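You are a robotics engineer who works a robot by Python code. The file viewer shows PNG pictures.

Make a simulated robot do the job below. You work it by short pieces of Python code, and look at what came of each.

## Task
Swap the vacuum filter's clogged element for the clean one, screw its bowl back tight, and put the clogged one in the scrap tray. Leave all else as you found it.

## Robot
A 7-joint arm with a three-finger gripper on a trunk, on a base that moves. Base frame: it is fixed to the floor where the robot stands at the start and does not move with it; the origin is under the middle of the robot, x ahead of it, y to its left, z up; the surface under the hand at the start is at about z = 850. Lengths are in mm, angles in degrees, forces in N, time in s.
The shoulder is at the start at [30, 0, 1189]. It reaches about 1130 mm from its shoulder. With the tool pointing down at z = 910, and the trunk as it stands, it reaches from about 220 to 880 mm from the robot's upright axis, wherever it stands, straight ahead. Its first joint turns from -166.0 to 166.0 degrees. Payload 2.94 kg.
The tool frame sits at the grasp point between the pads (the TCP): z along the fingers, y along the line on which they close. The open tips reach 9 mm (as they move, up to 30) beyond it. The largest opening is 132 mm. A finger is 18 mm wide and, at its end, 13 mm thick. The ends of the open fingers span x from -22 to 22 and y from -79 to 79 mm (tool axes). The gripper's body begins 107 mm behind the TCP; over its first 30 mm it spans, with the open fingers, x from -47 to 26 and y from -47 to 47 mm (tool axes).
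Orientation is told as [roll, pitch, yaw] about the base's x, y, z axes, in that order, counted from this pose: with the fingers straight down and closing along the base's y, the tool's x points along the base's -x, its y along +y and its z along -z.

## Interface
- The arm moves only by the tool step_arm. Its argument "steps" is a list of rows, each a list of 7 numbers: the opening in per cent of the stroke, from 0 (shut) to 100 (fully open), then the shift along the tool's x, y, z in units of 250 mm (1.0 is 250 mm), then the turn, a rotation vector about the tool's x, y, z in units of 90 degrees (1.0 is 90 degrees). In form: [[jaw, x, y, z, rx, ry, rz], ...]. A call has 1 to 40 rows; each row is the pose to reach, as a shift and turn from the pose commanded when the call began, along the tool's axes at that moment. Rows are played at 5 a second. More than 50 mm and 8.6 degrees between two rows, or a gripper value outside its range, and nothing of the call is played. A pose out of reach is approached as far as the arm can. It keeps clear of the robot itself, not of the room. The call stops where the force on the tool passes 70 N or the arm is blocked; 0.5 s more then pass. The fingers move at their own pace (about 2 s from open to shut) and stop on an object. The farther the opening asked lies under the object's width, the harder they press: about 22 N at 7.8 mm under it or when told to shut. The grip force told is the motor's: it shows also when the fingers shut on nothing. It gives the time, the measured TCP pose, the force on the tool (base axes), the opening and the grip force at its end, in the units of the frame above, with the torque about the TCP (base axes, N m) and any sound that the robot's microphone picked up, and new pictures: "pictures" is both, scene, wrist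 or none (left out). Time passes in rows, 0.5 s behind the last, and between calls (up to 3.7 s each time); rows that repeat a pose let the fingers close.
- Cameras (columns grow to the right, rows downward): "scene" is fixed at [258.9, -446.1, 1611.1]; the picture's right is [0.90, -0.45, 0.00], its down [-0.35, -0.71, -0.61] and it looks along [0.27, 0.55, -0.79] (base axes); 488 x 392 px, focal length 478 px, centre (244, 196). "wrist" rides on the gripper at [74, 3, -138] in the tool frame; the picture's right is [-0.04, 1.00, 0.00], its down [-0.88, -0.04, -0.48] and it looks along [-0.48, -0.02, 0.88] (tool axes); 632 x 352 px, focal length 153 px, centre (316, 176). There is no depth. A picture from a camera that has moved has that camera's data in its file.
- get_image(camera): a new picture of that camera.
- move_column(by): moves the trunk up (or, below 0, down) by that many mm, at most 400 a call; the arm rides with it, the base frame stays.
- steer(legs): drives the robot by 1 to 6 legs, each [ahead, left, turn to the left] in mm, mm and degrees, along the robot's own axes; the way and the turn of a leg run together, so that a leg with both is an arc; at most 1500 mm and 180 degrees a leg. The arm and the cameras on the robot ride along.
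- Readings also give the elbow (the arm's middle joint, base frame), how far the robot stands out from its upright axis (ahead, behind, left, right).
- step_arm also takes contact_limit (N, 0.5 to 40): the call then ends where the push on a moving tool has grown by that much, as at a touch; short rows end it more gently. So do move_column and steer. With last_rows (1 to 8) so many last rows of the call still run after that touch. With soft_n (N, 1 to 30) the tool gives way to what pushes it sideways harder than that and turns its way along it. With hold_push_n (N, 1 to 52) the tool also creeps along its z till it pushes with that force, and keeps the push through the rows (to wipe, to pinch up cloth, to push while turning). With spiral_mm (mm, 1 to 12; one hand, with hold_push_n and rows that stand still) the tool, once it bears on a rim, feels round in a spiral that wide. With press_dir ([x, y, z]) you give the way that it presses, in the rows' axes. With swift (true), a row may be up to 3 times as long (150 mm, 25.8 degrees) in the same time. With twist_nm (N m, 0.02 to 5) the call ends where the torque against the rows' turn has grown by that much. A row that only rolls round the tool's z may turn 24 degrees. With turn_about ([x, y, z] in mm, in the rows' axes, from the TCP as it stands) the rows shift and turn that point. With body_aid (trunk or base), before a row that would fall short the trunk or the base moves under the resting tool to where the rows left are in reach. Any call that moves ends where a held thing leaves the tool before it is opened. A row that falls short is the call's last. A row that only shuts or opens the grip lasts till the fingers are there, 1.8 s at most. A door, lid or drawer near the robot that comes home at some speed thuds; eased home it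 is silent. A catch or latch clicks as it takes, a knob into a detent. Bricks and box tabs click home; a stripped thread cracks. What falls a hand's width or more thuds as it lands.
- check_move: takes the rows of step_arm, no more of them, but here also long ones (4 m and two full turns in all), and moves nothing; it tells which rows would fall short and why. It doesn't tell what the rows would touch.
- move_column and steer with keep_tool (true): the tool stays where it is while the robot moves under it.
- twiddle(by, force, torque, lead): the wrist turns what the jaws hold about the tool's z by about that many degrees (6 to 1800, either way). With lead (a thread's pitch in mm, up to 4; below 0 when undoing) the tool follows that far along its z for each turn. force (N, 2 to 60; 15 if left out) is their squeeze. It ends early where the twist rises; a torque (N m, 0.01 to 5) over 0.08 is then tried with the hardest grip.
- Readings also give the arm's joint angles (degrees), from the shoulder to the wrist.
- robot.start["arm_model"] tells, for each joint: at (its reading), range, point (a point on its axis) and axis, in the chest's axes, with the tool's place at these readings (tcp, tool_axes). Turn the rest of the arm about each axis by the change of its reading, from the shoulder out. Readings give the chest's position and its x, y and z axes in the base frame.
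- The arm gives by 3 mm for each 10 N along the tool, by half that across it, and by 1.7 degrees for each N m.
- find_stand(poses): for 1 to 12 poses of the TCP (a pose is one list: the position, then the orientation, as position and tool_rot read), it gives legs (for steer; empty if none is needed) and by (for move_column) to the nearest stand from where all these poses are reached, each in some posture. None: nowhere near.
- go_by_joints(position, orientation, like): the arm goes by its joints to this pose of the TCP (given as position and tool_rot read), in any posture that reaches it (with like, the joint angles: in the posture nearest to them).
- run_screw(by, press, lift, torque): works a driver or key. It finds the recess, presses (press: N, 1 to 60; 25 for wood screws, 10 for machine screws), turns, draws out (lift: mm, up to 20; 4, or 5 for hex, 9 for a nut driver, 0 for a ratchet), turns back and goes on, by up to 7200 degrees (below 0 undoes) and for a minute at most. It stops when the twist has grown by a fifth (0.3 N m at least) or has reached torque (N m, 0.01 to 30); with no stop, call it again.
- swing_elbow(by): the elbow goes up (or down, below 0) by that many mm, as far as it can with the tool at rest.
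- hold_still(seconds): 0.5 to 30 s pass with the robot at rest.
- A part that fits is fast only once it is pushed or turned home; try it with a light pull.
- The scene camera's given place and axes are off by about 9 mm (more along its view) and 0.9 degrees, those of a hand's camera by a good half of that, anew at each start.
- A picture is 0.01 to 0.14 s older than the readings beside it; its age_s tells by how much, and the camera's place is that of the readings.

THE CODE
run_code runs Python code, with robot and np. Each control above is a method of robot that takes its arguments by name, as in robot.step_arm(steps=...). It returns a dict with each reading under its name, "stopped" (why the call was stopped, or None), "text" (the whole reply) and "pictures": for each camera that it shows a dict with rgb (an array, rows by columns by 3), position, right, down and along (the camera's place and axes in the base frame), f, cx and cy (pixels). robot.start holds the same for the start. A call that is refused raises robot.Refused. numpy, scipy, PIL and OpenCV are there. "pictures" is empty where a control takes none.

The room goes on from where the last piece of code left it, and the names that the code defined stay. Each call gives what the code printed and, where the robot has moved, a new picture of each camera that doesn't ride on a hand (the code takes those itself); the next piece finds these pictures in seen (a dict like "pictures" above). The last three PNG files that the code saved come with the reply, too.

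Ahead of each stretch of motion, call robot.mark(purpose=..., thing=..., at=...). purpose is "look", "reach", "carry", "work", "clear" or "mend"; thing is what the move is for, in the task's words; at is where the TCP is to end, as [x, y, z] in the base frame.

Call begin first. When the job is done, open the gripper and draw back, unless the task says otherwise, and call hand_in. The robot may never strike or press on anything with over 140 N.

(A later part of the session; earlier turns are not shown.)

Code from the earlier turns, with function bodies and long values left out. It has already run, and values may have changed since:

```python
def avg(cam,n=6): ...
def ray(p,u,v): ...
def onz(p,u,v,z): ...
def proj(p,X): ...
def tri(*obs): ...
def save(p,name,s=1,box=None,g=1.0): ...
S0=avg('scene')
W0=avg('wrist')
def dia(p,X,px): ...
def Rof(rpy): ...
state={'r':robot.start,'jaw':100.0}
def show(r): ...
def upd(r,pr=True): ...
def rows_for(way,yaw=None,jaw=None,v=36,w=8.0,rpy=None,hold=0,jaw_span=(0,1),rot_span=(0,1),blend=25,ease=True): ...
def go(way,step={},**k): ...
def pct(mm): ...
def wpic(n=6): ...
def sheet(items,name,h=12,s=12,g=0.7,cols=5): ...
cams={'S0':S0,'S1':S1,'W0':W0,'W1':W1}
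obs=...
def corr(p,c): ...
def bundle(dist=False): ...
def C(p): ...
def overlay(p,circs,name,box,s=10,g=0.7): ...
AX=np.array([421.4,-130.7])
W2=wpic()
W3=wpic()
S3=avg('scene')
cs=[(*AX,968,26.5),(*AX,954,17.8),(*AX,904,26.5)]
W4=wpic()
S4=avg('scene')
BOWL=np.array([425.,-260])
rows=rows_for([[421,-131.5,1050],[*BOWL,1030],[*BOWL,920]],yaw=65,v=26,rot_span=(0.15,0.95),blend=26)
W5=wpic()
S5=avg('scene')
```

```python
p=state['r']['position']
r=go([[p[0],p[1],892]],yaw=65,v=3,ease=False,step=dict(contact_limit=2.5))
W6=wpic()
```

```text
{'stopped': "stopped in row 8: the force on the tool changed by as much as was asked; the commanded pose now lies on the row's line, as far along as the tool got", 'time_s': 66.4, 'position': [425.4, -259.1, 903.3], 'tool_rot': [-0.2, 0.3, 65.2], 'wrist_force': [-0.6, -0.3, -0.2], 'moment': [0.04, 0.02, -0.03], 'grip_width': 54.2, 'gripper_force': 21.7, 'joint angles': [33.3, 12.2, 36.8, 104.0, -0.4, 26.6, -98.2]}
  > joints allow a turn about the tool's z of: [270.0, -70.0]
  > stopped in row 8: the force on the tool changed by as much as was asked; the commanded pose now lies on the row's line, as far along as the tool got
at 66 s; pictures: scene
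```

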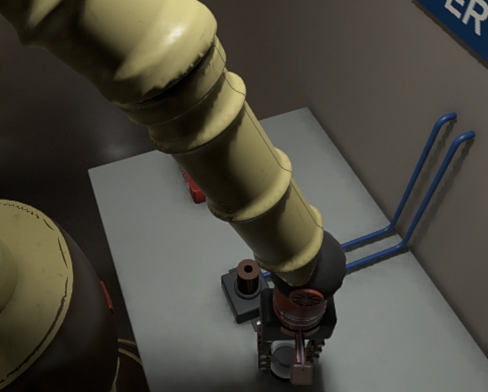

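```python
BOWLPOSE=(list(state['r']['position']),list(state['r']['tool_rot']))
cams.update(W2=W2,W3=W3,W4=W4)
obs['boltm'].update(W2=(282.9,151.5),W3=(284.3,148.8))
obs['boltp'].update(W4=(230+547/5,110+68/5))
obs['b_pp'].update(W4=(230+437/5,110+50/5))
obs['b_mm'].update(W2=(287.0,134.3),W3=(288.7,131.8))
obs['b_mp'].update(W2=(348.8,135.3),W3=(347.6,133.6))
x=bundle();cal=x[:12]
```

```text
boltm S0 [2.3 3.1]; boltm W1 [ 4.8 -0.2]; boltm W2 [ 0.1 -0.4]; boltm W3 [ 0.2 -0.8]; boltp W0 [-1.4  2.8]; boltp W1 [-12.6  -8.2]; boltp W4 [-10.6   6.2]; b_mp S0 [-3.2 -3.6]; b_mp W0 [ 9.  -0.3]; b_mp W1 [ 3.3 -2.2]; b_mp W2 [-6.8  1.6]; b_mp W3 [-5.2 -0.1]; b_mm S0 [-2.  -3.4]; b_mm W1 [ 4.2 -1.5]; b_mm W2 [-3.5  1.7]; b_mm W3 [-3.1  0.4]; b_pm S0 [-0.8  4.7]; b_pm W0 [7.5 3.4]; b_pm W1 [-2.  -3.7]; b_pp W0 [-3.9 -0.4]; b_pp W1 [-11.4  -4.4]; b_pp W4 [-10.1   6.1]; old S0 [-0.4 -0.6]; old W0 [ 2.8 -1.4]; old W1 [-3.3  1.3]; new S0 [-0.2  0. ]; new W0 [-0.1  0.2]; t_pp S0 [-1.3 -0.2]; t_pp W1 [-1.   1.5]; t_mp S0 [8.1 1.4]; t_mp W1 [ 1.5 -2.3]; t_pm W0 [10.9  8.4]; t_pm W1 [ -9.5 -12.4]; r_mp S0 [0.2 1.6]; r_mp W0 [-0.9  1.3]; r_mp W1 [ 1.8 -0.7]; r_pp S0 [-0.7  0.3]; r_pp W0 [-0.2  0.4]; r_pp W1 [0.1 0.3]; A W1 [4.6 0.1]; B W1 [4.3 0.3]; C W1 [4.9 0.8]; D W1 [5.  0.8]; E W1 [ 3.4 -2. ]; F W1 [ 3.7 -1.9]; A W0 [5.3 1.4]; B W0 [5.1 1.7]; C W0 [5.  1.9]; D W0 [5.3 2.1]; E W0 [ 5.6 -4.5]; F W0 [ 5.4 -4.8]; A S0 [ 0.8 -0.3]; B S0 [ 0.3 -0.6]; C S0 [ 0. -0.]; D S0 [-0.9 -0.1]; A S1 [-2.1 -2.9]; B S1 [-2.2 -3.4]; C S1 [-3.1 -3. ]; 
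cost 10823.90324004423 87 [-58.845 125.76   79.997 -12.518  -2.915  -2.587   5.844  25.85   12.463
  10.021  -2.609   2.657  20.564   4.665   8.445   9.707  20.999  -0.
  -0.   ]
boltm [ 438.9 -218.9  815.1] [0.5 0.5 1.8]
boltp [ 428.5 -137.2  809. ] [0.4 0.4 1.8]
b_mp [ 396.7 -108.2  880.3] [0.5 0.5 1.7]
b_mm [ 392.8 -184.7  878.7] [0.6 0.7 1.8]
b_pm [ 457.6 -203.8  881.5] [0.8 0.9 1.7]
b_pp [ 460.2 -141.7  877.8] [0.6 0.7 1.7]
old [ 423.1 -144.9  964.8] [0.3 0.4 1.5]
new [580.  -13.1 902.3] [0.8 0.6 2.3]
t_pp [799.3 195.1 801. ] [3.6 3.  3.7]
t_mp [284.5 218.  800.3] [1.2 3.1 3.7]
t_pm [ 841.5 -892.8  801.9] [ 5.1 10.4  3.7]
r_mp [451.4 215.8 830.3] [1.  1.7 2.6]
r_pp [581.6 210.2 830.3] [1.5 1.8 2.6]
at 66 s; pictures: none, as the robot has not moved
```

```python
obs['boltm']['W4']=obs['boltp'].pop('W4'); obs['b_pp'].pop('W4')
x=bundle();cal=x[:12]
```

```text
boltm S0 [-0.  -0.1]; boltm W1 [-0.  -0.1]; boltm W2 [0.2 0.3]; boltm W3 [-0.2 -0.4]; boltm W4 [-0.  -0.2]; boltp W0 [-0.  -0.1]; boltp W1 [0.  0.1]; b_mp S0 [-0.1  0.4]; b_mp W0 [-0.3  0.1]; b_mp W1 [-0.   0.1]; b_mp W2 [0.1 0.7]; b_mp W3 [ 0.4 -0.5]; b_mm S0 [-0.  -0.1]; b_mm W1 [-0.1 -0.3]; b_mm W2 [0.3 0.6]; b_mm W3 [-0.3 -0.4]; b_pm S0 [ 0.4 -0.1]; b_pm W0 [-0.4  0.1]; b_pm W1 [ 0.5 -0.6]; b_pp W0 [0.1 0.2]; b_pp W1 [-0.1 -0.3]; old S0 [-0.1  0.2]; old W0 [-0. -0.]; old W1 [0.2 0.2]; new S0 [-0.1  0. ]; new W0 [-0.   0.1]; t_pp S0 [-0.2 -0.3]; t_pp W1 [-0.4  0. ]; t_mp S0 [ 0.3 -0. ]; t_mp W1 [ 0.  -0.1]; t_pm W0 [0.3 0.1]; t_pm W1 [-0.3 -0.1]; r_mp S0 [-0.3  1. ]; r_mp W0 [-0.1  0.8]; r_mp W1 [ 0.6 -0.3]; r_pp S0 [-0.1 -0.2]; r_pp W0 [-0.6 -0.2]; r_pp W1 [0.5 0.4]; A W1 [ 0.3 -0.3]; B W1 [-0.3 -0.4]; C W1 [ 0.1 -0.1]; D W1 [-0.1 -0.1]; E W1 [0.4 0. ]; F W1 [-0.   0.2]; A W0 [-0.1  0.3]; B W0 [-0.4  0.1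]; C W0 [-0.4  0.1]; D W0 [-0.2  0.2]; E W0 [ 0.5 -0.3]; F W0 [-0.3  0.1]; A S0 [0.2 0.1]; B S0 [ 0.3 -0.4]; C S0 [0.3 0.1]; D S0 [ 0.1 -0.2]; A S1 [-0.4  0.1]; B S1 [ 0.3 -0.5]; C S1 [-0.2 -0.2]; 
cost 36.73438993605642 85 [-2.087 -5.371  5.068 -0.508  0.347  0.188  1.036 -1.845  3.984 -0.346
  0.45   0.119 21.105  4.719  8.238  8.386 23.148  0.    -0.   ]
boltm [ 417.2 -182.   855.8] [0.3 0.3 1.6]
boltp [424.  -78.8 855.7] [0.6 0.5 1.6]
b_mp [390.2 -90.8 888.5] [0.5 0.5 1.7]
b_mm [ 385.3 -166.3  888.5] [0.6 0.5 1.8]
b_pm [ 451.1 -169.7  888.5] [0.8 0.8 1.7]
b_pp [456.3 -94.5 888.6] [0.9 1.  1.8]
old [ 421.  -131.   955.3] [0.4 0.3 1.5]
new [567.4  21.2 906.3] [0.7 0.8 2.2]
t_pp [765.3 246.  846.8] [3.2 3.6 3.2]
t_mp [250.1 281.5 846.7] [1.5 3.9 3.2]
t_pm [ 708.5 -547.9  846.8] [2.9 4.9 3.2]
r_mp [427.4 248.4 892.5] [1.  2.  2.4]
r_pp [553.5 241.4 892.3] [1.3 2.1 2.4]
at 66 s; pictures: none, as the robot has not moved
```

```python
AX=np.array([420.7,-130.7])
robot.mark(purpose='clear',thing='filter bowl',at=BOWLPOSE[0])
r=upd(robot.step_arm(steps=[[pct(72),0,0,0,0,0,0]]));state['jaw']=pct(72)
W7=wpic()
robot.mark(purpose='reach',thing='clogged element',at=[420.7,-130.7,945])
p=r['position']
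rows=rows_for([[p[0],p[1],1000],[*AX,1020],[*AX,945]],yaw=0,v=30,rot_span=(0.12,0.9),blend=30,jaw=pct(58),jaw_span=(0.3,0.7),hold=1)
r=upd(robot.step_arm(steps=rows));state['jaw']=pct(58)
W8=wpic();S8=avg('scene')
overlay(W8,[(*AX,955,17.7),(*AX,899,17.7)],'w.png',(270,120,370,220));save(S8,'s.png',7,(200,230,340,392),0.6)
```

```text
{'stopped': None, 'time_s': 68.1, 'position': [425.4, -257.8, 903.5], 'tool_rot': [-0.1, 0.3, 65.2], 'wrist_force': [0.0, 0.0, 0.0], 'moment': [0.0, -0.03, 0.0], 'grip_width': 72.0, 'gripper_force': 0.0, 'joint angles': [33.2, 12.1, 36.8, 104.1, -0.4, 26.6, -98.1]}
  > mean force: [-0.11, -0.32, -0.07]
  > joints allow a turn about the tool's z of: [270.0, -70.0]
{'stopped': None, 'time_s': 71.3, 'position': [421.4, -132.9, 948.0], 'tool_rot': [0.1, 0.1, -0.2], 'wrist_force': [0.2, 0.1, -0.8], 'moment': [0.02, 0.04, 0.01], 'grip_width': 58.1, 'gripper_force': 0.0, 'joint angles': [18.8, 1.6, 36.8, 113.4, 0.2, 28.2, -18.7]}
  > joints allow a turn about the tool's z of: [190.0, -150.0]
at 71 s; pictures: scene, w.png, s.png
```

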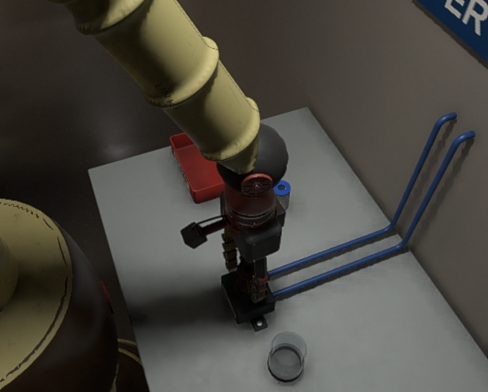

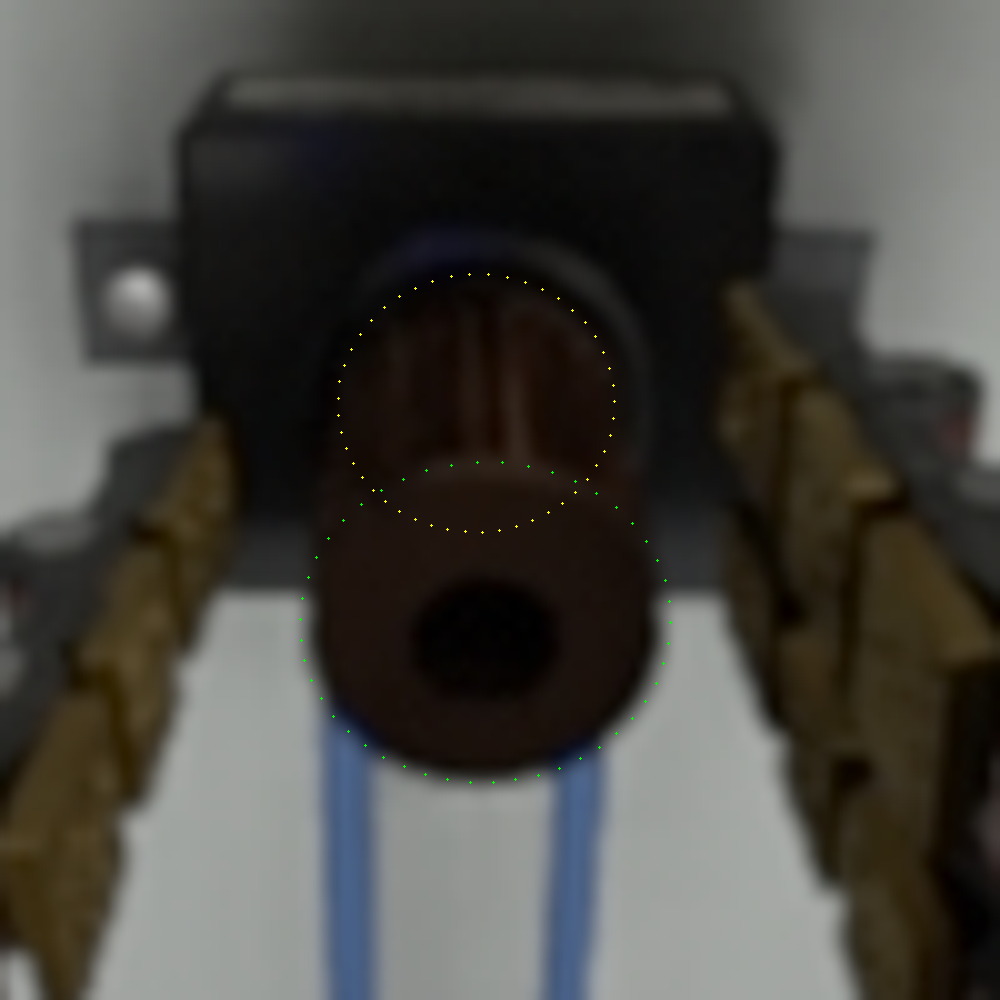

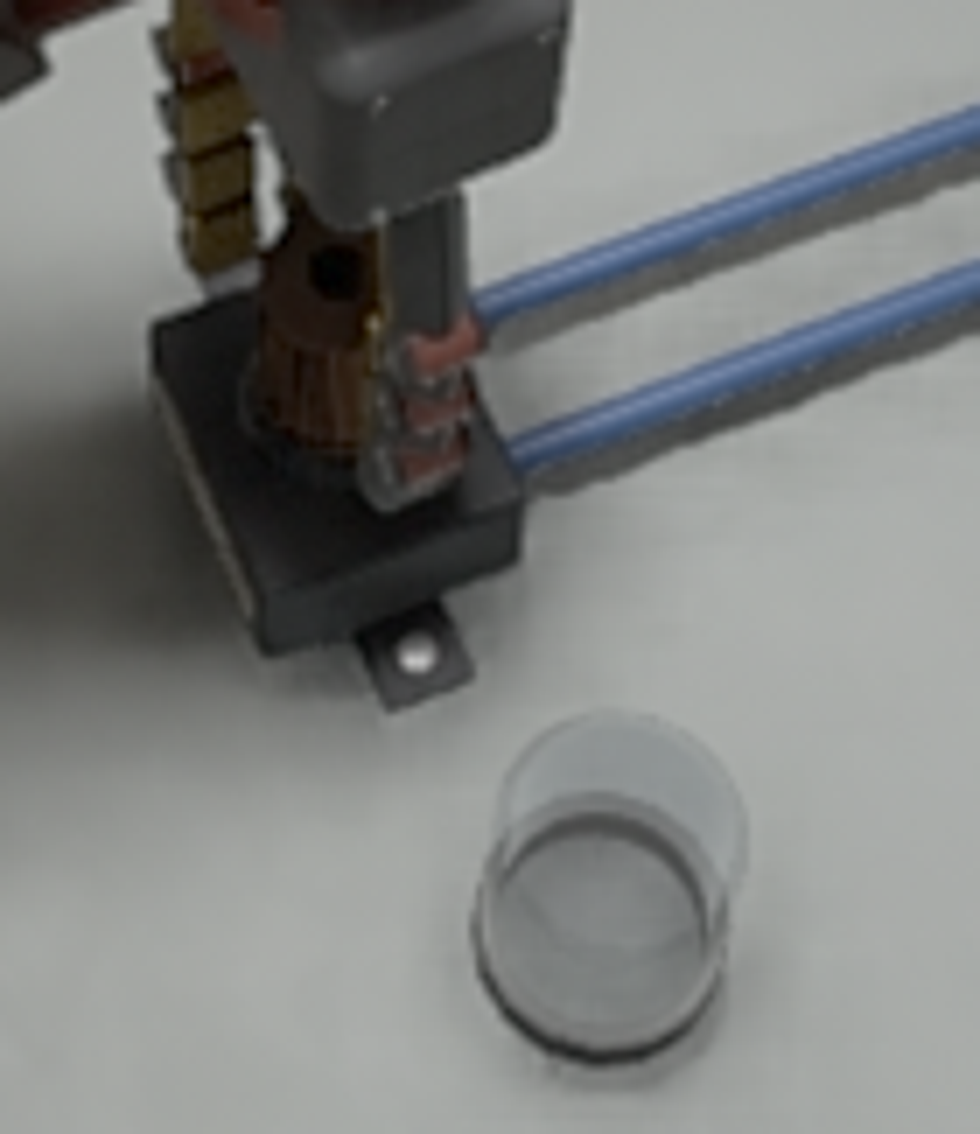

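```python
rows=rows_for([[420.8,-131,945]],yaw=0,jaw=pct(46))
rows+=[[0.0]+rows[-1][1:]]*2
r=upd(robot.step_arm(steps=rows));state['jaw']=0.0
W9=wpic()
overlay(W9,[(*AX,955,17.7),(*AX,899,17.7)],'w.png',(270,120,370,220))
```

```text
{'stopped': None, 'time_s': 72.8, 'position': [421.4, -130.1, 943.9], 'tool_rot': [-0.3, 0.0, 0.0], 'wrist_force': [-1.1, -2.4, 1.6], 'moment': [-0.04, -0.02, 0.03], 'grip_width': 35.1, 'gripper_force': 22.2, 'joint angles': [18.5, 1.7, 37.1, 113.5, -0.3, 27.4, -18.3]}
  > mean force: [-0.67, -2.19, 1.13]
  > joints allow a turn about the tool's z of: [190.0, -150.0]
at 73 s; pictures: scene, w.png
```

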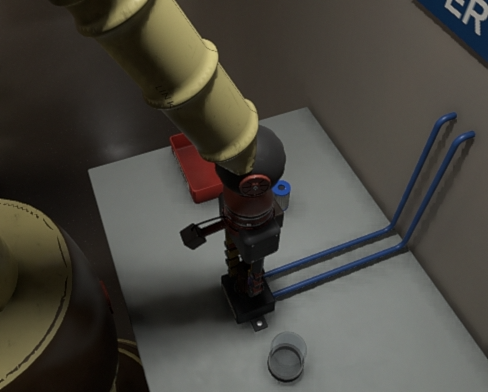

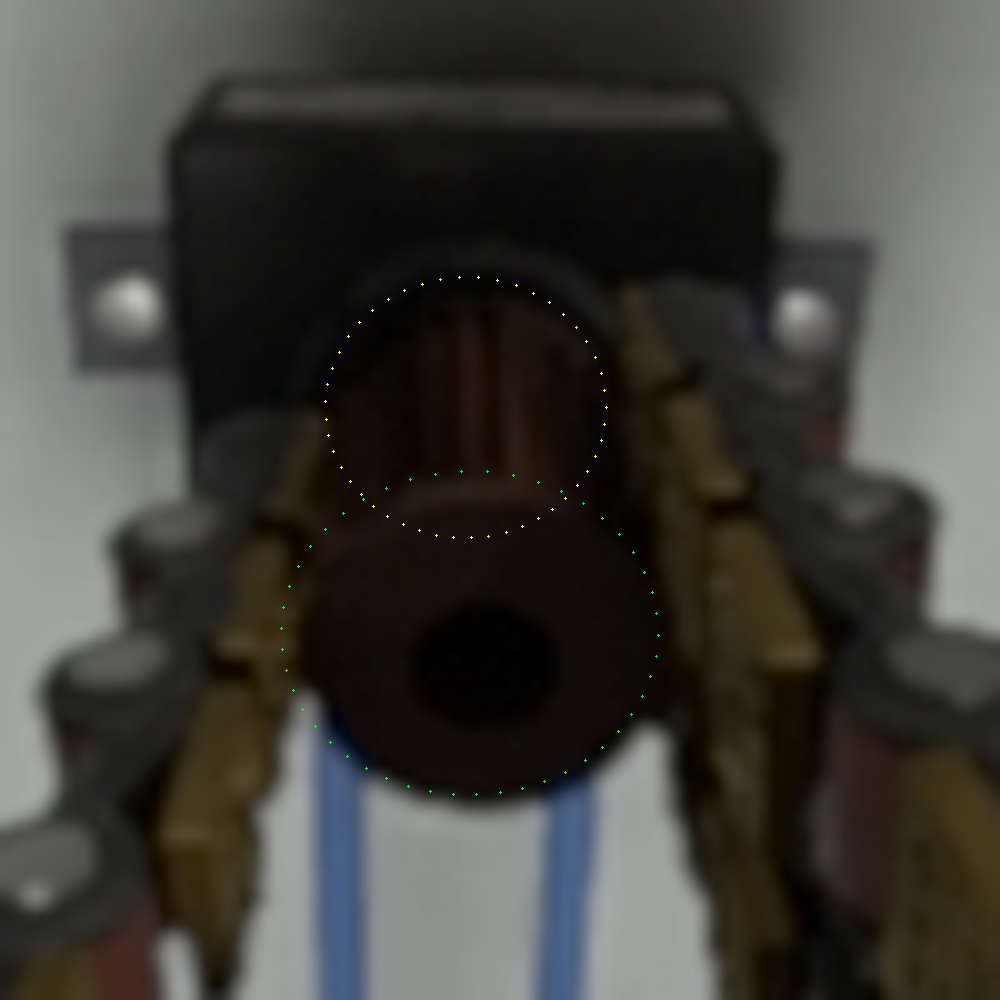

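```python
OLDPOSE=list(state['r']['position'])
robot.mark(purpose='work',thing='clogged element',at=[421,-131,1000])
rows=[[0.0,0,-0.5/250,-z/250,0,0,0] for z in (2,5,9,14,20,28,38,48,56)]
r=upd(robot.step_arm(steps=rows))
W10=wpic();S10=avg('scene')
save(W10,'w.png',8,(260,100,380,220),0.55);save(S10,'s.png',9,(200,220,300,335),0.55)
```

```text
{'stopped': None, 'time_s': 75.6, 'position': [420.8, -128.3, 998.8], 'tool_rot': [-0.2, 0.0, 0.1], 'wrist_force': [0.0, -0.2, -0.1], 'moment': [-0.01, -0.02, 0.02], 'grip_width': 35.1, 'gripper_force': 21.6, 'joint angles': [18.2, -2.9, 33.4, 114.7, -0.1, 34.5, -18.2]}
  > joints allow a turn about the tool's z of: [190.0, -150.0]
at 76 s; pictures: scene, w.png, s.png
```

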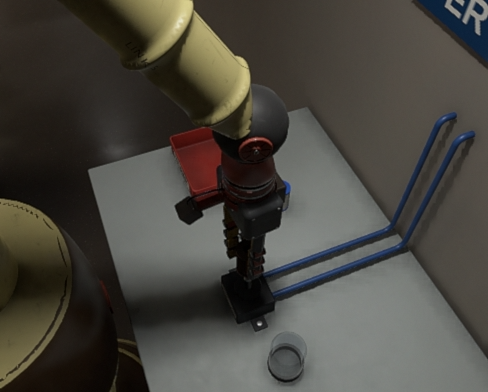

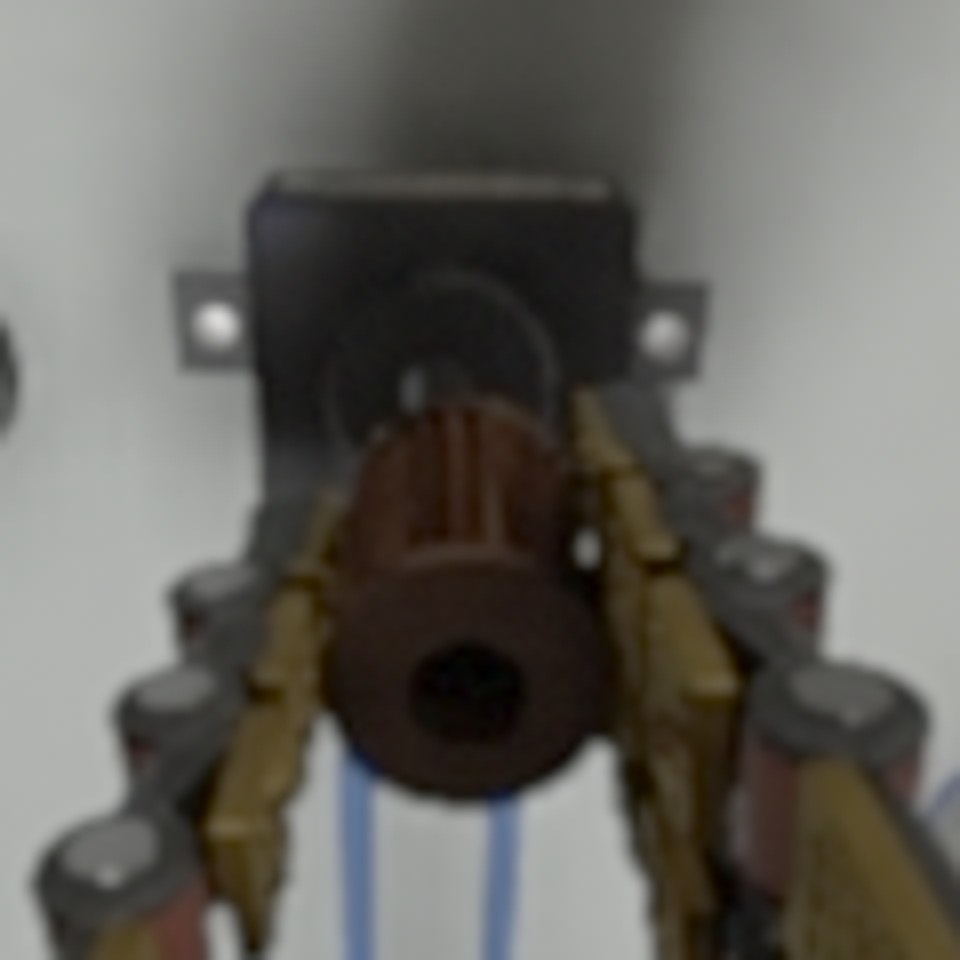

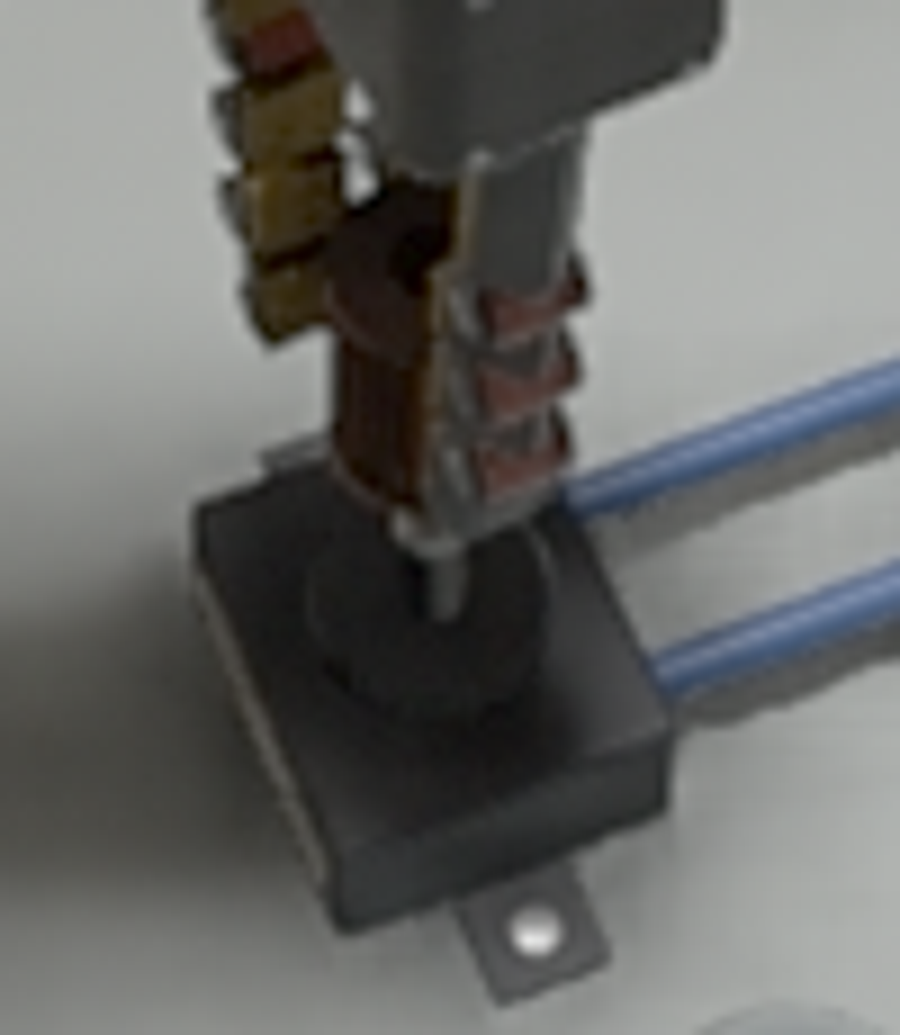

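```python
print([onz(C(S0),u/3,v/3,892.5).round() for u,v in [(511,412),(678,366),(762,513),(578,566)]])
TR=np.array([486.,172])
robot.mark(purpose='carry',thing='clogged element',at=[486,172,898])
r=go([[428,-95,1008],[*TR,995],[*TR,911]],yaw=0,v=40,blend=45)
S11=avg('scene');W11=wpic()
p=r['position']
r=go([[p[0],p[1],888]],v=3,ease=False,step=dict(contact_limit=2.5))
W12=wpic();S12=avg('scene')
save(W12,'w.png',2,None,0.7);save(S12,'s.png',10,(210,240,290,335),0.7)
```

```text
[array([429., 251., 892.]), array([553., 240., 892.]), array([545.,  90., 892.]), array([419., 103., 892.])]
{'stopped': None, 'time_s': 79.3, 'position': [488.3, 166.6, 912.5], 'tool_rot': [0.1, -0.2, 0.2], 'wrist_force': [0.1, 0.4, 0.1], 'moment': [0.01, 0.02, -0.01], 'grip_width': 35.1, 'gripper_force': 21.8, 'joint angles': [-19.9, 12.3, 36.3, 102.2, 0.3, 28.7, 19.6]}
  > joints allow a turn about the tool's z of: [150.0, -190.0]
{'stopped': "stopped in row 7: the force on the tool changed by as much as was asked; the commanded pose now lies on the row's line, as far along as the tool got", 'time_s': 81.2, 'position': [485.6, 171.3, 897.7], 'tool_rot': [0.1, -0.2, 0.1], 'wrist_force': [-0.4, 0.2, -0.3], 'moment': [-0.01, -0.03, 0.0], 'grip_width': 35.1, 'gripper_force': 21.6, 'joint angles': [-20.4, 13.6, 37.0, 101.6, 0.3, 27.2, 20.1]}
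  > joints allow a turn about the tool's z of: [150.0, -190.0]
  > stopped in row 7: the force on the tool changed by as much as was asked; the commanded pose now lies on the row's line, as far along as the tool got
at 81 s; pictures: scene, w.png, s.png
```

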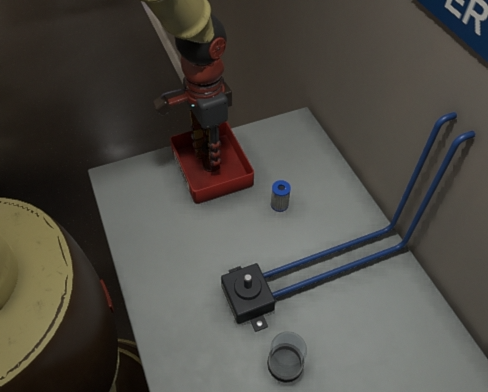

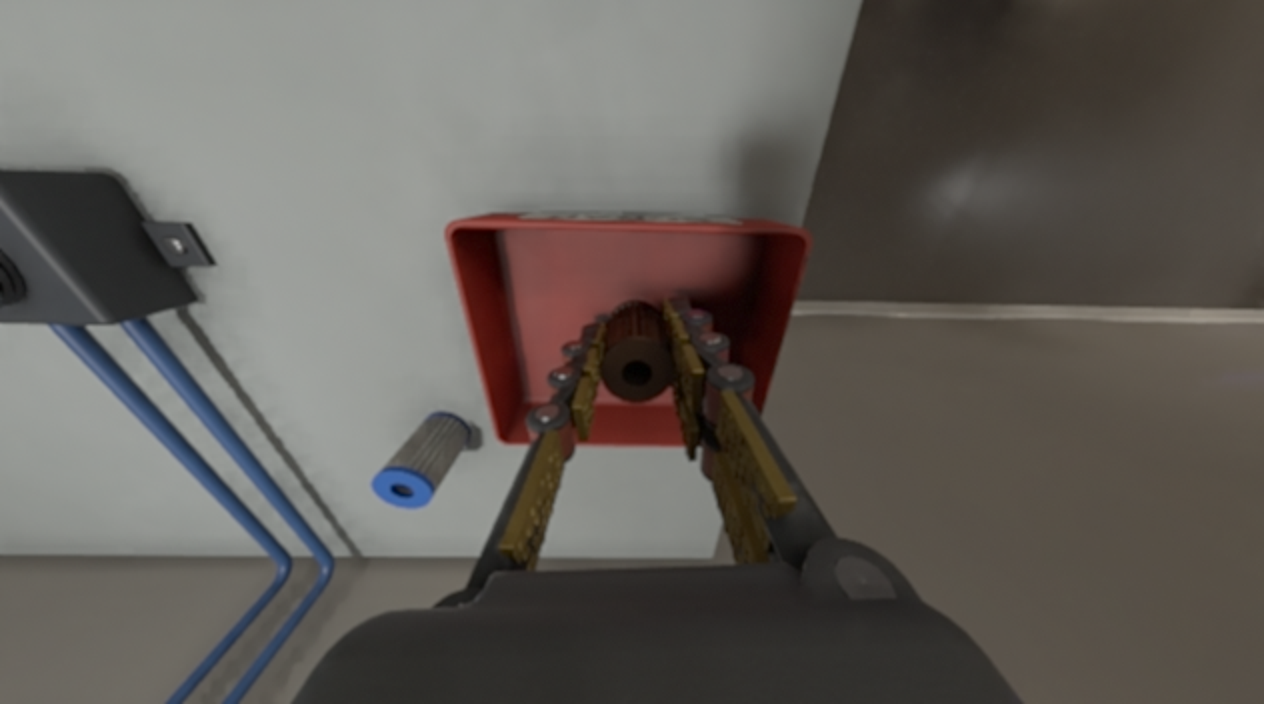

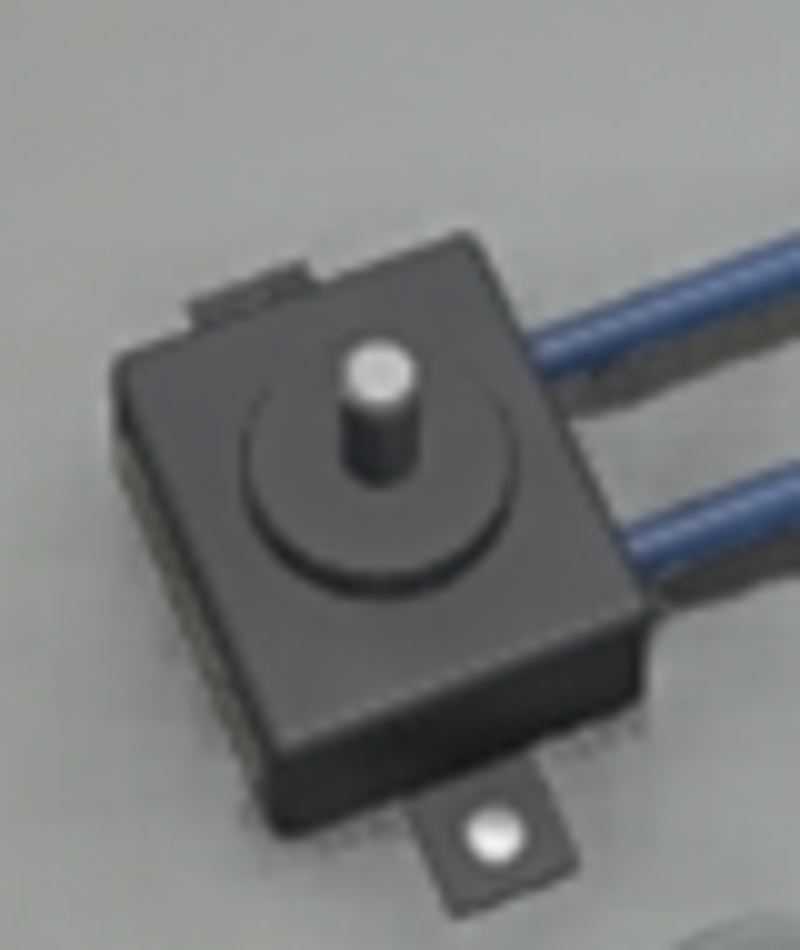

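```python
for z in (920,925,930,935): print(z,onz(C(S12),248.0,277.3,z).round(1))
print('new',tri((C(S0),281.4,187.2),(C(W0),334,121.6),(C(W12),201,245)))
g=robot.get_image(camera='wrist');print([k for k in g], g['text'])
robot.mark(purpose='clear',thing='clogged element',at=[486,171,898])
r=upd(robot.step_arm(steps=[[pct(56),0,0,0,0,0,0]]));state['jaw']=pct(56)
NEW=np.array([567.4,21.2])
robot.mark(purpose='reach',thing='clean element',at=[567.4,21.2,895])
p=r['position']
r=go([[p[0],p[1],980],[*NEW,980],[*NEW,900]],yaw=0,v=28,blend=30,hold=1)
W13=wpic();S13=avg('scene')
overlay(W13,[(*NEW,906,17.7),(*NEW,850,17.7)],'w.png',(270,120,370,220))
```

```text
920 [ 422.7 -127.1  920. ]
925 [ 421.5 -129.5  925. ]
930 [ 420.3 -131.8  930. ]
935 [ 419.1 -134.1  935. ]
new (array([568.5,  22.5, 903.5]), [0.4, 1.2, 0.9])
['stopped', 'text', 'taken', 'pictures'] taken
{'stopped': None, 'time_s': 82.4, 'position': [485.8, 171.0, 897.6], 'tool_rot': [0.0, -0.2, 0.1], 'wrist_force': [-0.1, 0.0, 0.6], 'moment': [-0.01, 0.01, -0.01], 'grip_width': 56.0, 'gripper_force': 0.2, 'joint angles': [-20.4, 13.7, 37.0, 101.5, 0.2, 27.3, 20.2]}
  > mean force: [0.05, 0.04, 0.02]
  > joints allow a turn about the tool's z of: [150.0, -190.0]
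{'stopped': None, 'time_s': 85.9, 'position': [568.8, 19.7, 899.2], 'tool_rot': [0.0, -0.1, 0.1], 'wrist_force': [-1.4, 0.8, 0.0], 'moment': [0.0, 0.02, 0.01], 'grip_width': 56.0, 'gripper_force': 0.1, 'joint angles': [-1.9, 19.2, 34.5, 94.2, 0.3, 31.6, 1.7]}
  > joints allow a turn about the tool's z of: [170.0, -170.0]
at 86 s; pictures: scene, w.png
```

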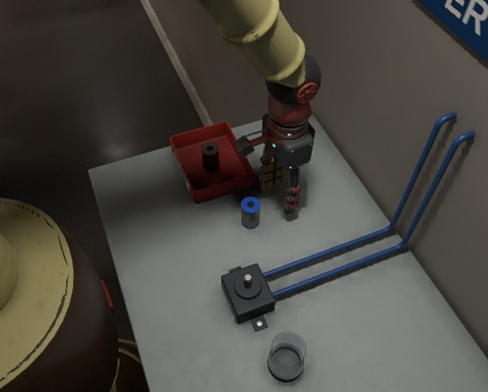

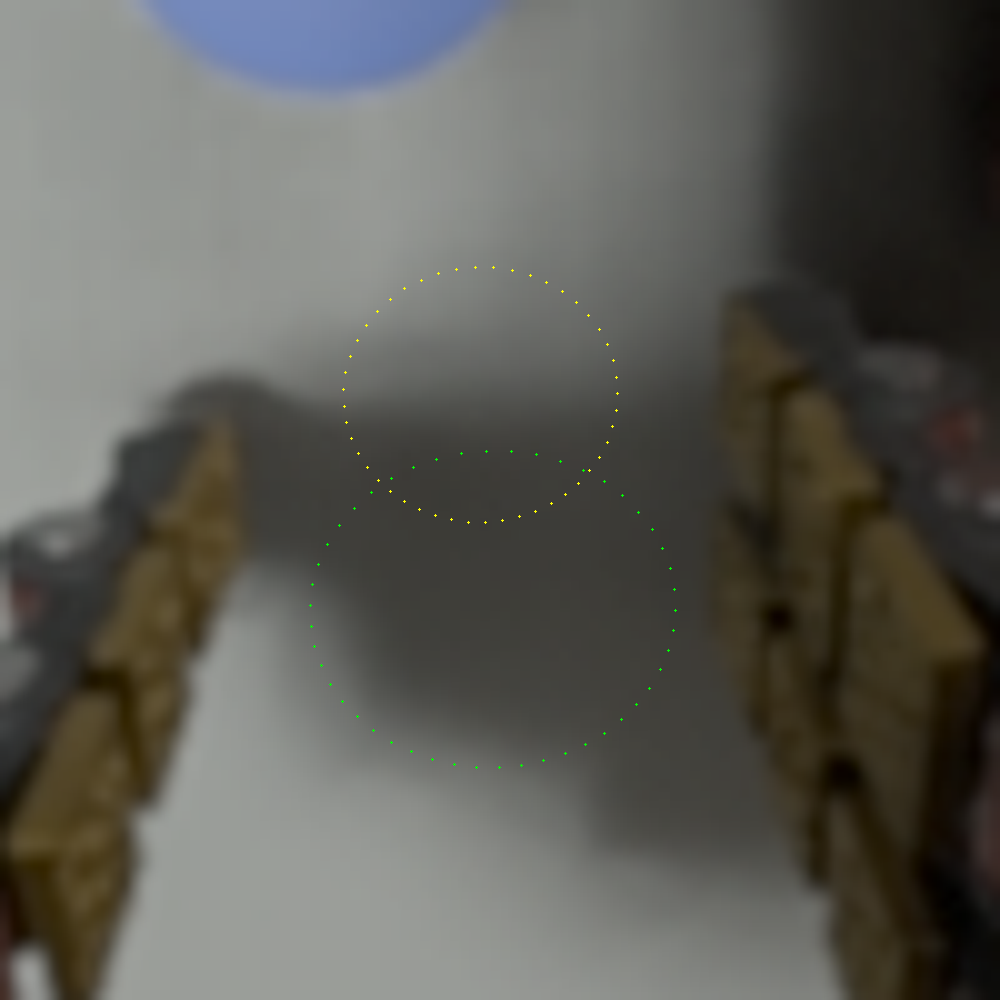

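```python
W14=wpic();S14=avg('scene')
save(W14,'w.png',2,None,0.7);save(W14,'w2.png',10,(260,65,350,145),0.7);save(S14,'s.png',8,(190,130,320,250),0.7)
print(np.abs(W14['rgb']-W13['rgb']).max(), W14['position'],W13['position'])
```

```text
5.833333333333314 [ 493.5   22.  1038.5] [ 493.5   22.  1038.5]
at 86 s; pictures: w.png, w2.png, s.png
```

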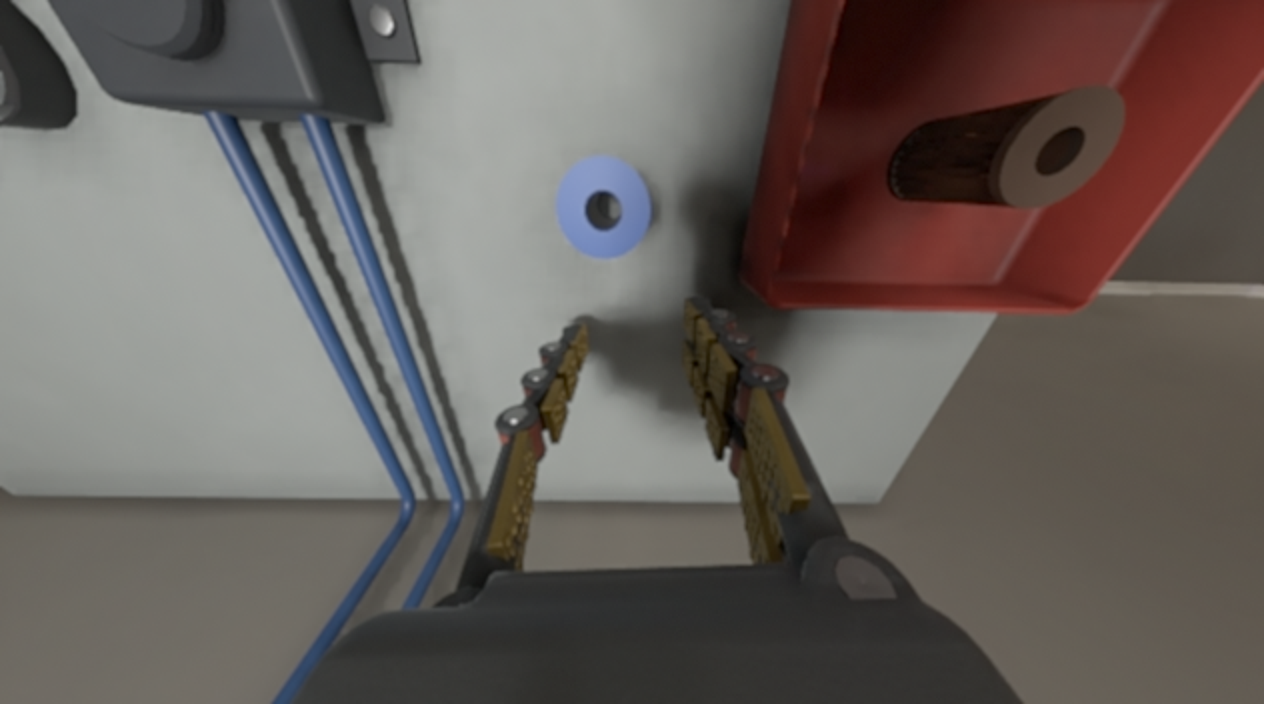

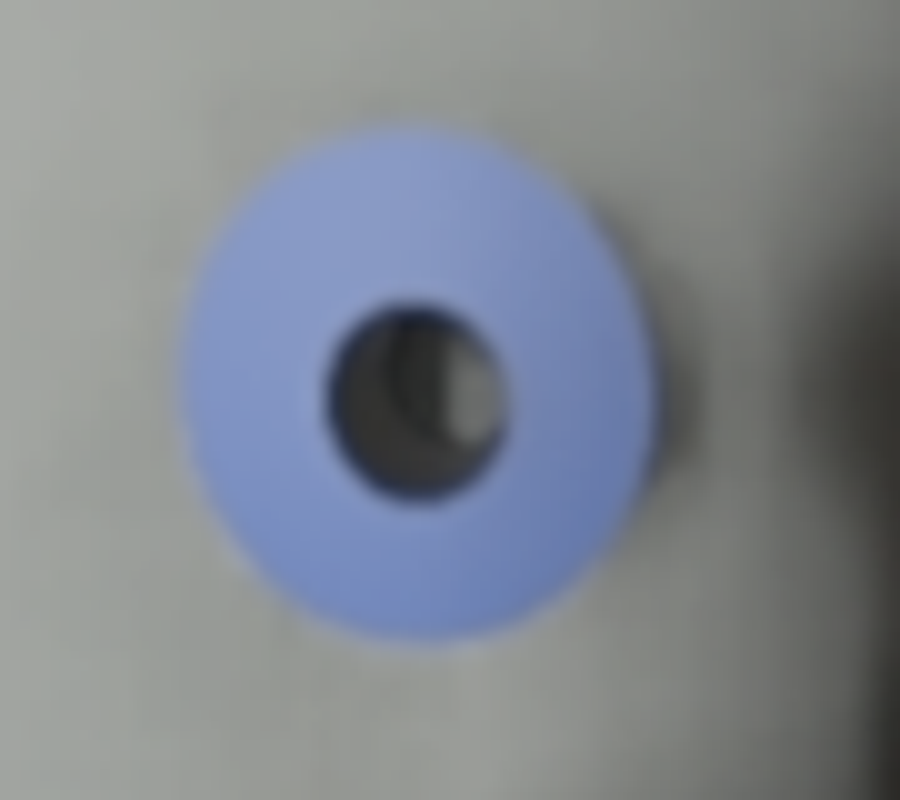

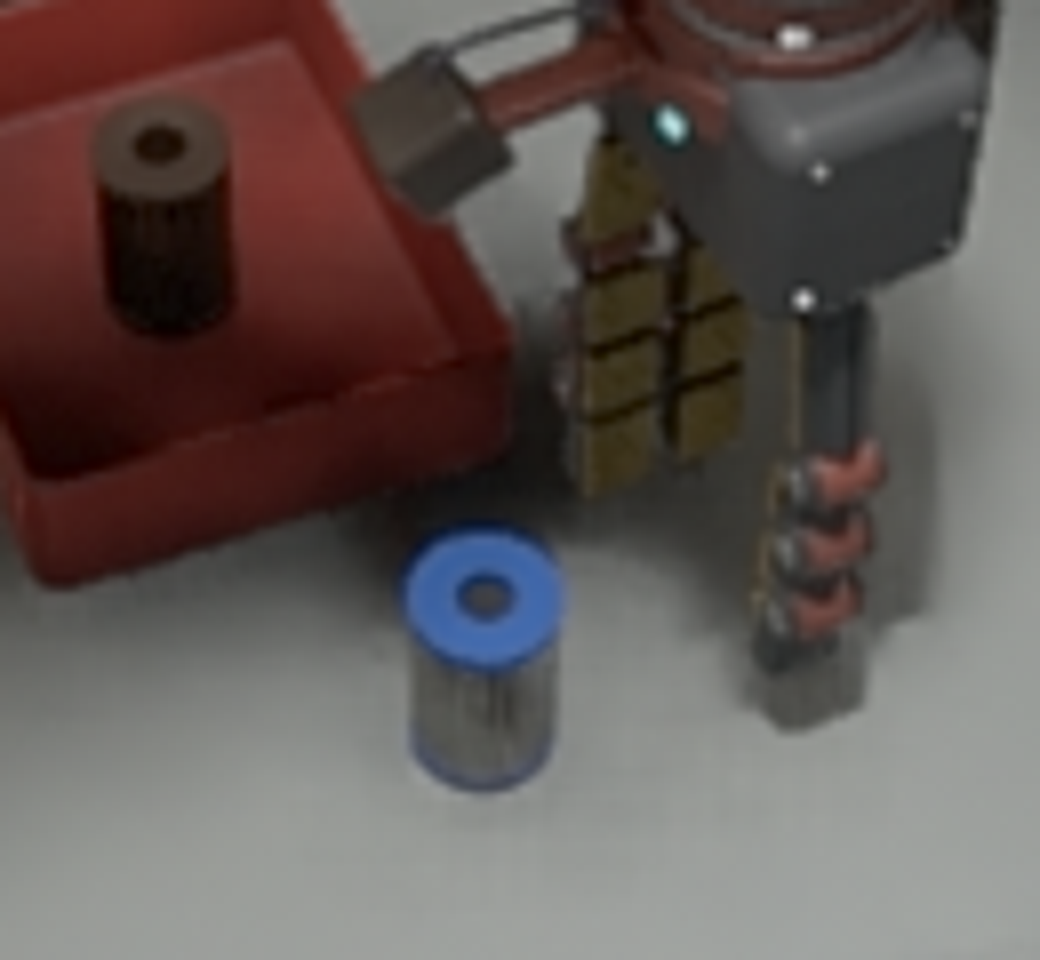

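```python
print(tri((C(W14),301.8,105.3),(C(S14),190+485/8,130+597/8)))
print(onz(C(W14),301.8,105.3,905.5),onz(C(S14),190+485/8,130+597/8,905.5))
print('old',onz(C(W14),530,75.5,908.5),onz(C(S14),190+161/8,130+145/8,908.5))
print('bolt',onz(C(W14),191,10.5,855.7))
def intool(p,u,v,zt):
    o,d=ray(C(p),u,v);o=p['R'].T@(o-p['tcp']);d=p['R'].T@d;return o+d*(zt-o[2])/d[2]
for p in (W9,W10,W12,W14): print(p['R'].T@(p['position']-p['tcp']))
print(intool(W9,318.5,186.3,-11))
```

```text
(array([498.3,  10.6, 905.4]), [1.2, 1.2])
[499.3446261   10.19013762 905.5       ] [497.14137538  10.92322469 905.5       ]
old [487.58450663 171.20503748 908.5       ] [486.42533864 171.30979459 908.5       ]
bolt [426.01595291 -79.61682354 855.7       ]
[  74.2           2.47372795 -138.71485382]
[  74.49412695    2.95108367 -137.21113714]
[  74.10899539    3.37324578 -139.25386176]
[  75.05263213    2.43141972 -139.43120385]
[ -1.69693693   0.67438832 -11.        ]
at 86 s; pictures: none, as the robot has not moved
```

```python
NEW=np.array([498.2,10.7])
robot.mark(purpose='mend',thing='clean element',at=[498.2,10.7,895])
r=go([[548,NEW[1],897],[*NEW,895]],yaw=0,v=16,blend=10,hold=1)
W15=wpic();S15=avg('scene')
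overlay(W15,[(*NEW,905.5,17.7),(*NEW,850,17.7)],'w.png',(270,120,370,220))
```

```text
{'stopped': None, 'time_s': 87.4, 'position': [497.0, 10.9, 895.9], 'tool_rot': [0.2, -0.1, -0.4], 'wrist_force': [0.0, 0.4, -0.3], 'moment': [-0.03, -0.02, 0.0], 'grip_width': 56.0, 'gripper_force': 0.0, 'joint angles': [-1.0, 11.8, 38.2, 103.9, 0.6, 25.7, 0.7]}
  > joints allow a turn about the tool's z of: [170.0, -170.0]
at 87 s; pictures: scene, w.png
```

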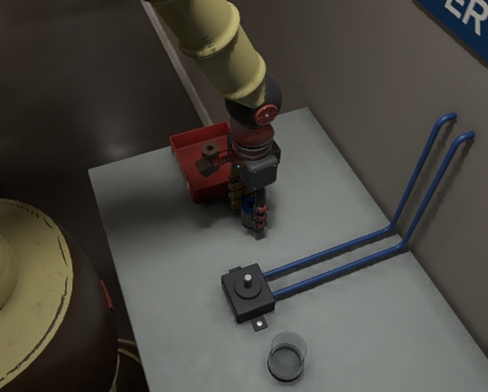

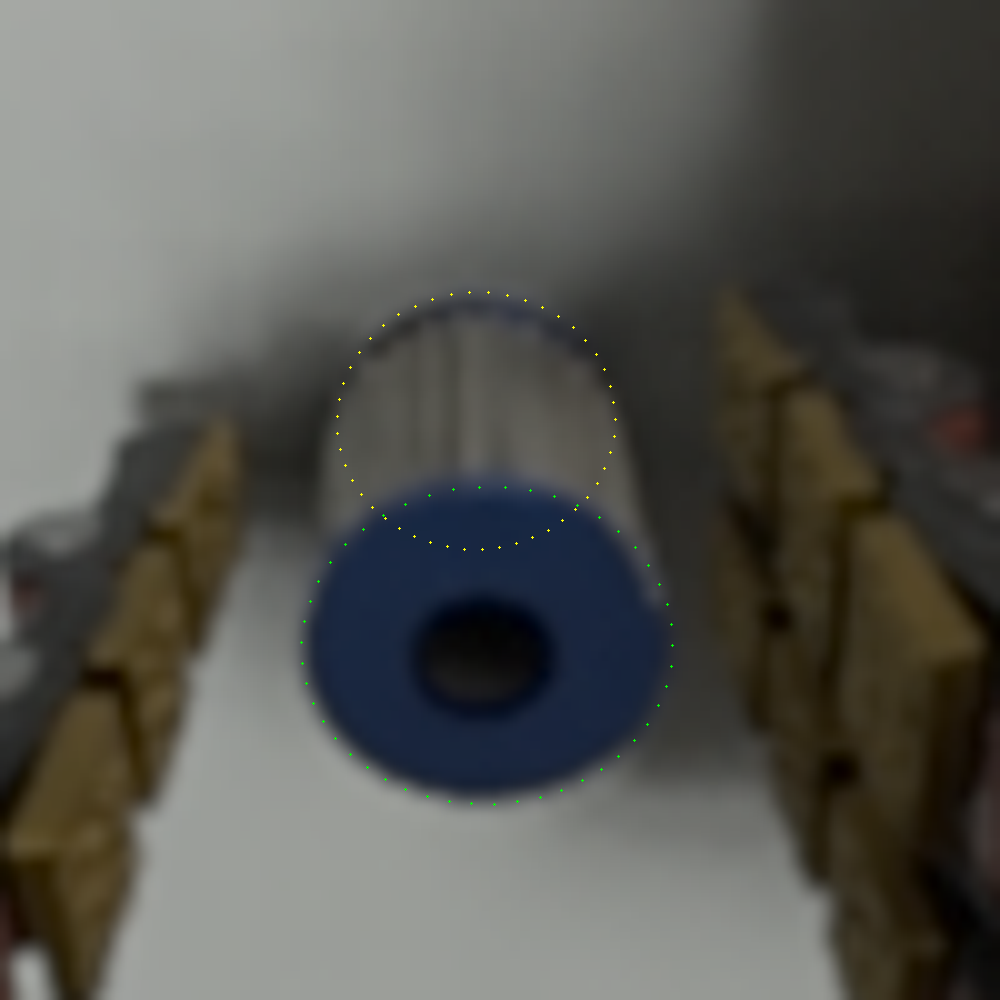

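```python
robot.mark(purpose='reach',thing='clean element',at=[497.5,10.8,895.5])
r=upd(robot.step_arm(steps=[[0,0,0,0,0,0,0]]));state['jaw']=0.0
W16=wpic()
if 32<r['grip_width']<38:
    robot.mark(purpose='carry',thing='clean element',at=[420.7,-130.7,982])
    p=r['position']
    r=go([[p[0],p[1],945],[455,-70,1002],[420.3,-130.7,1002],[420.3,-130.7,983]],yaw=0,v=24,blend=35,hold=2)
W17=wpic();S17=avg('scene')
save(W17,'w.png',10,(270,110,370,210),0.6);save(S17,'s.png',10,(200,230,300,335),0.55)
```

```text
{'stopped': None, 'time_s': 88.5, 'position': [498.1, 9.5, 895.6], 'tool_rot': [0.1, 0.1, -0.3], 'wrist_force': [-0.5, 0.4, 1.5], 'moment': [0.03, -0.03, 0.02], 'grip_width': 34.8, 'gripper_force': 21.9, 'joint angles': [-1.1, 11.9, 38.1, 103.8, 0.2, 26.1, 1.2]}
  > mean force: [-0.07, -0.1, 0.31]
  > joints allow a turn about the tool's z of: [170.0, -170.0]
{'stopped': None, 'time_s': 92.3, 'position': [420.0, -127.9, 984.5], 'tool_rot': [0.1, 0.2, -0.4], 'wrist_force': [0.5, -0.7, 0.0], 'moment': [-0.04, 0.01, 0.03], 'grip_width': 34.8, 'gripper_force': 21.2, 'joint angles': [18.2, -2.2, 34.9, 114.2, 0.1, 33.1, -18.0]}
  > mean force: [0.13, 0.17, -0.23]
  > joints allow a turn about the tool's z of: [190.0, -150.0]
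at 92 s; pictures: scene, w.png, s.png
```

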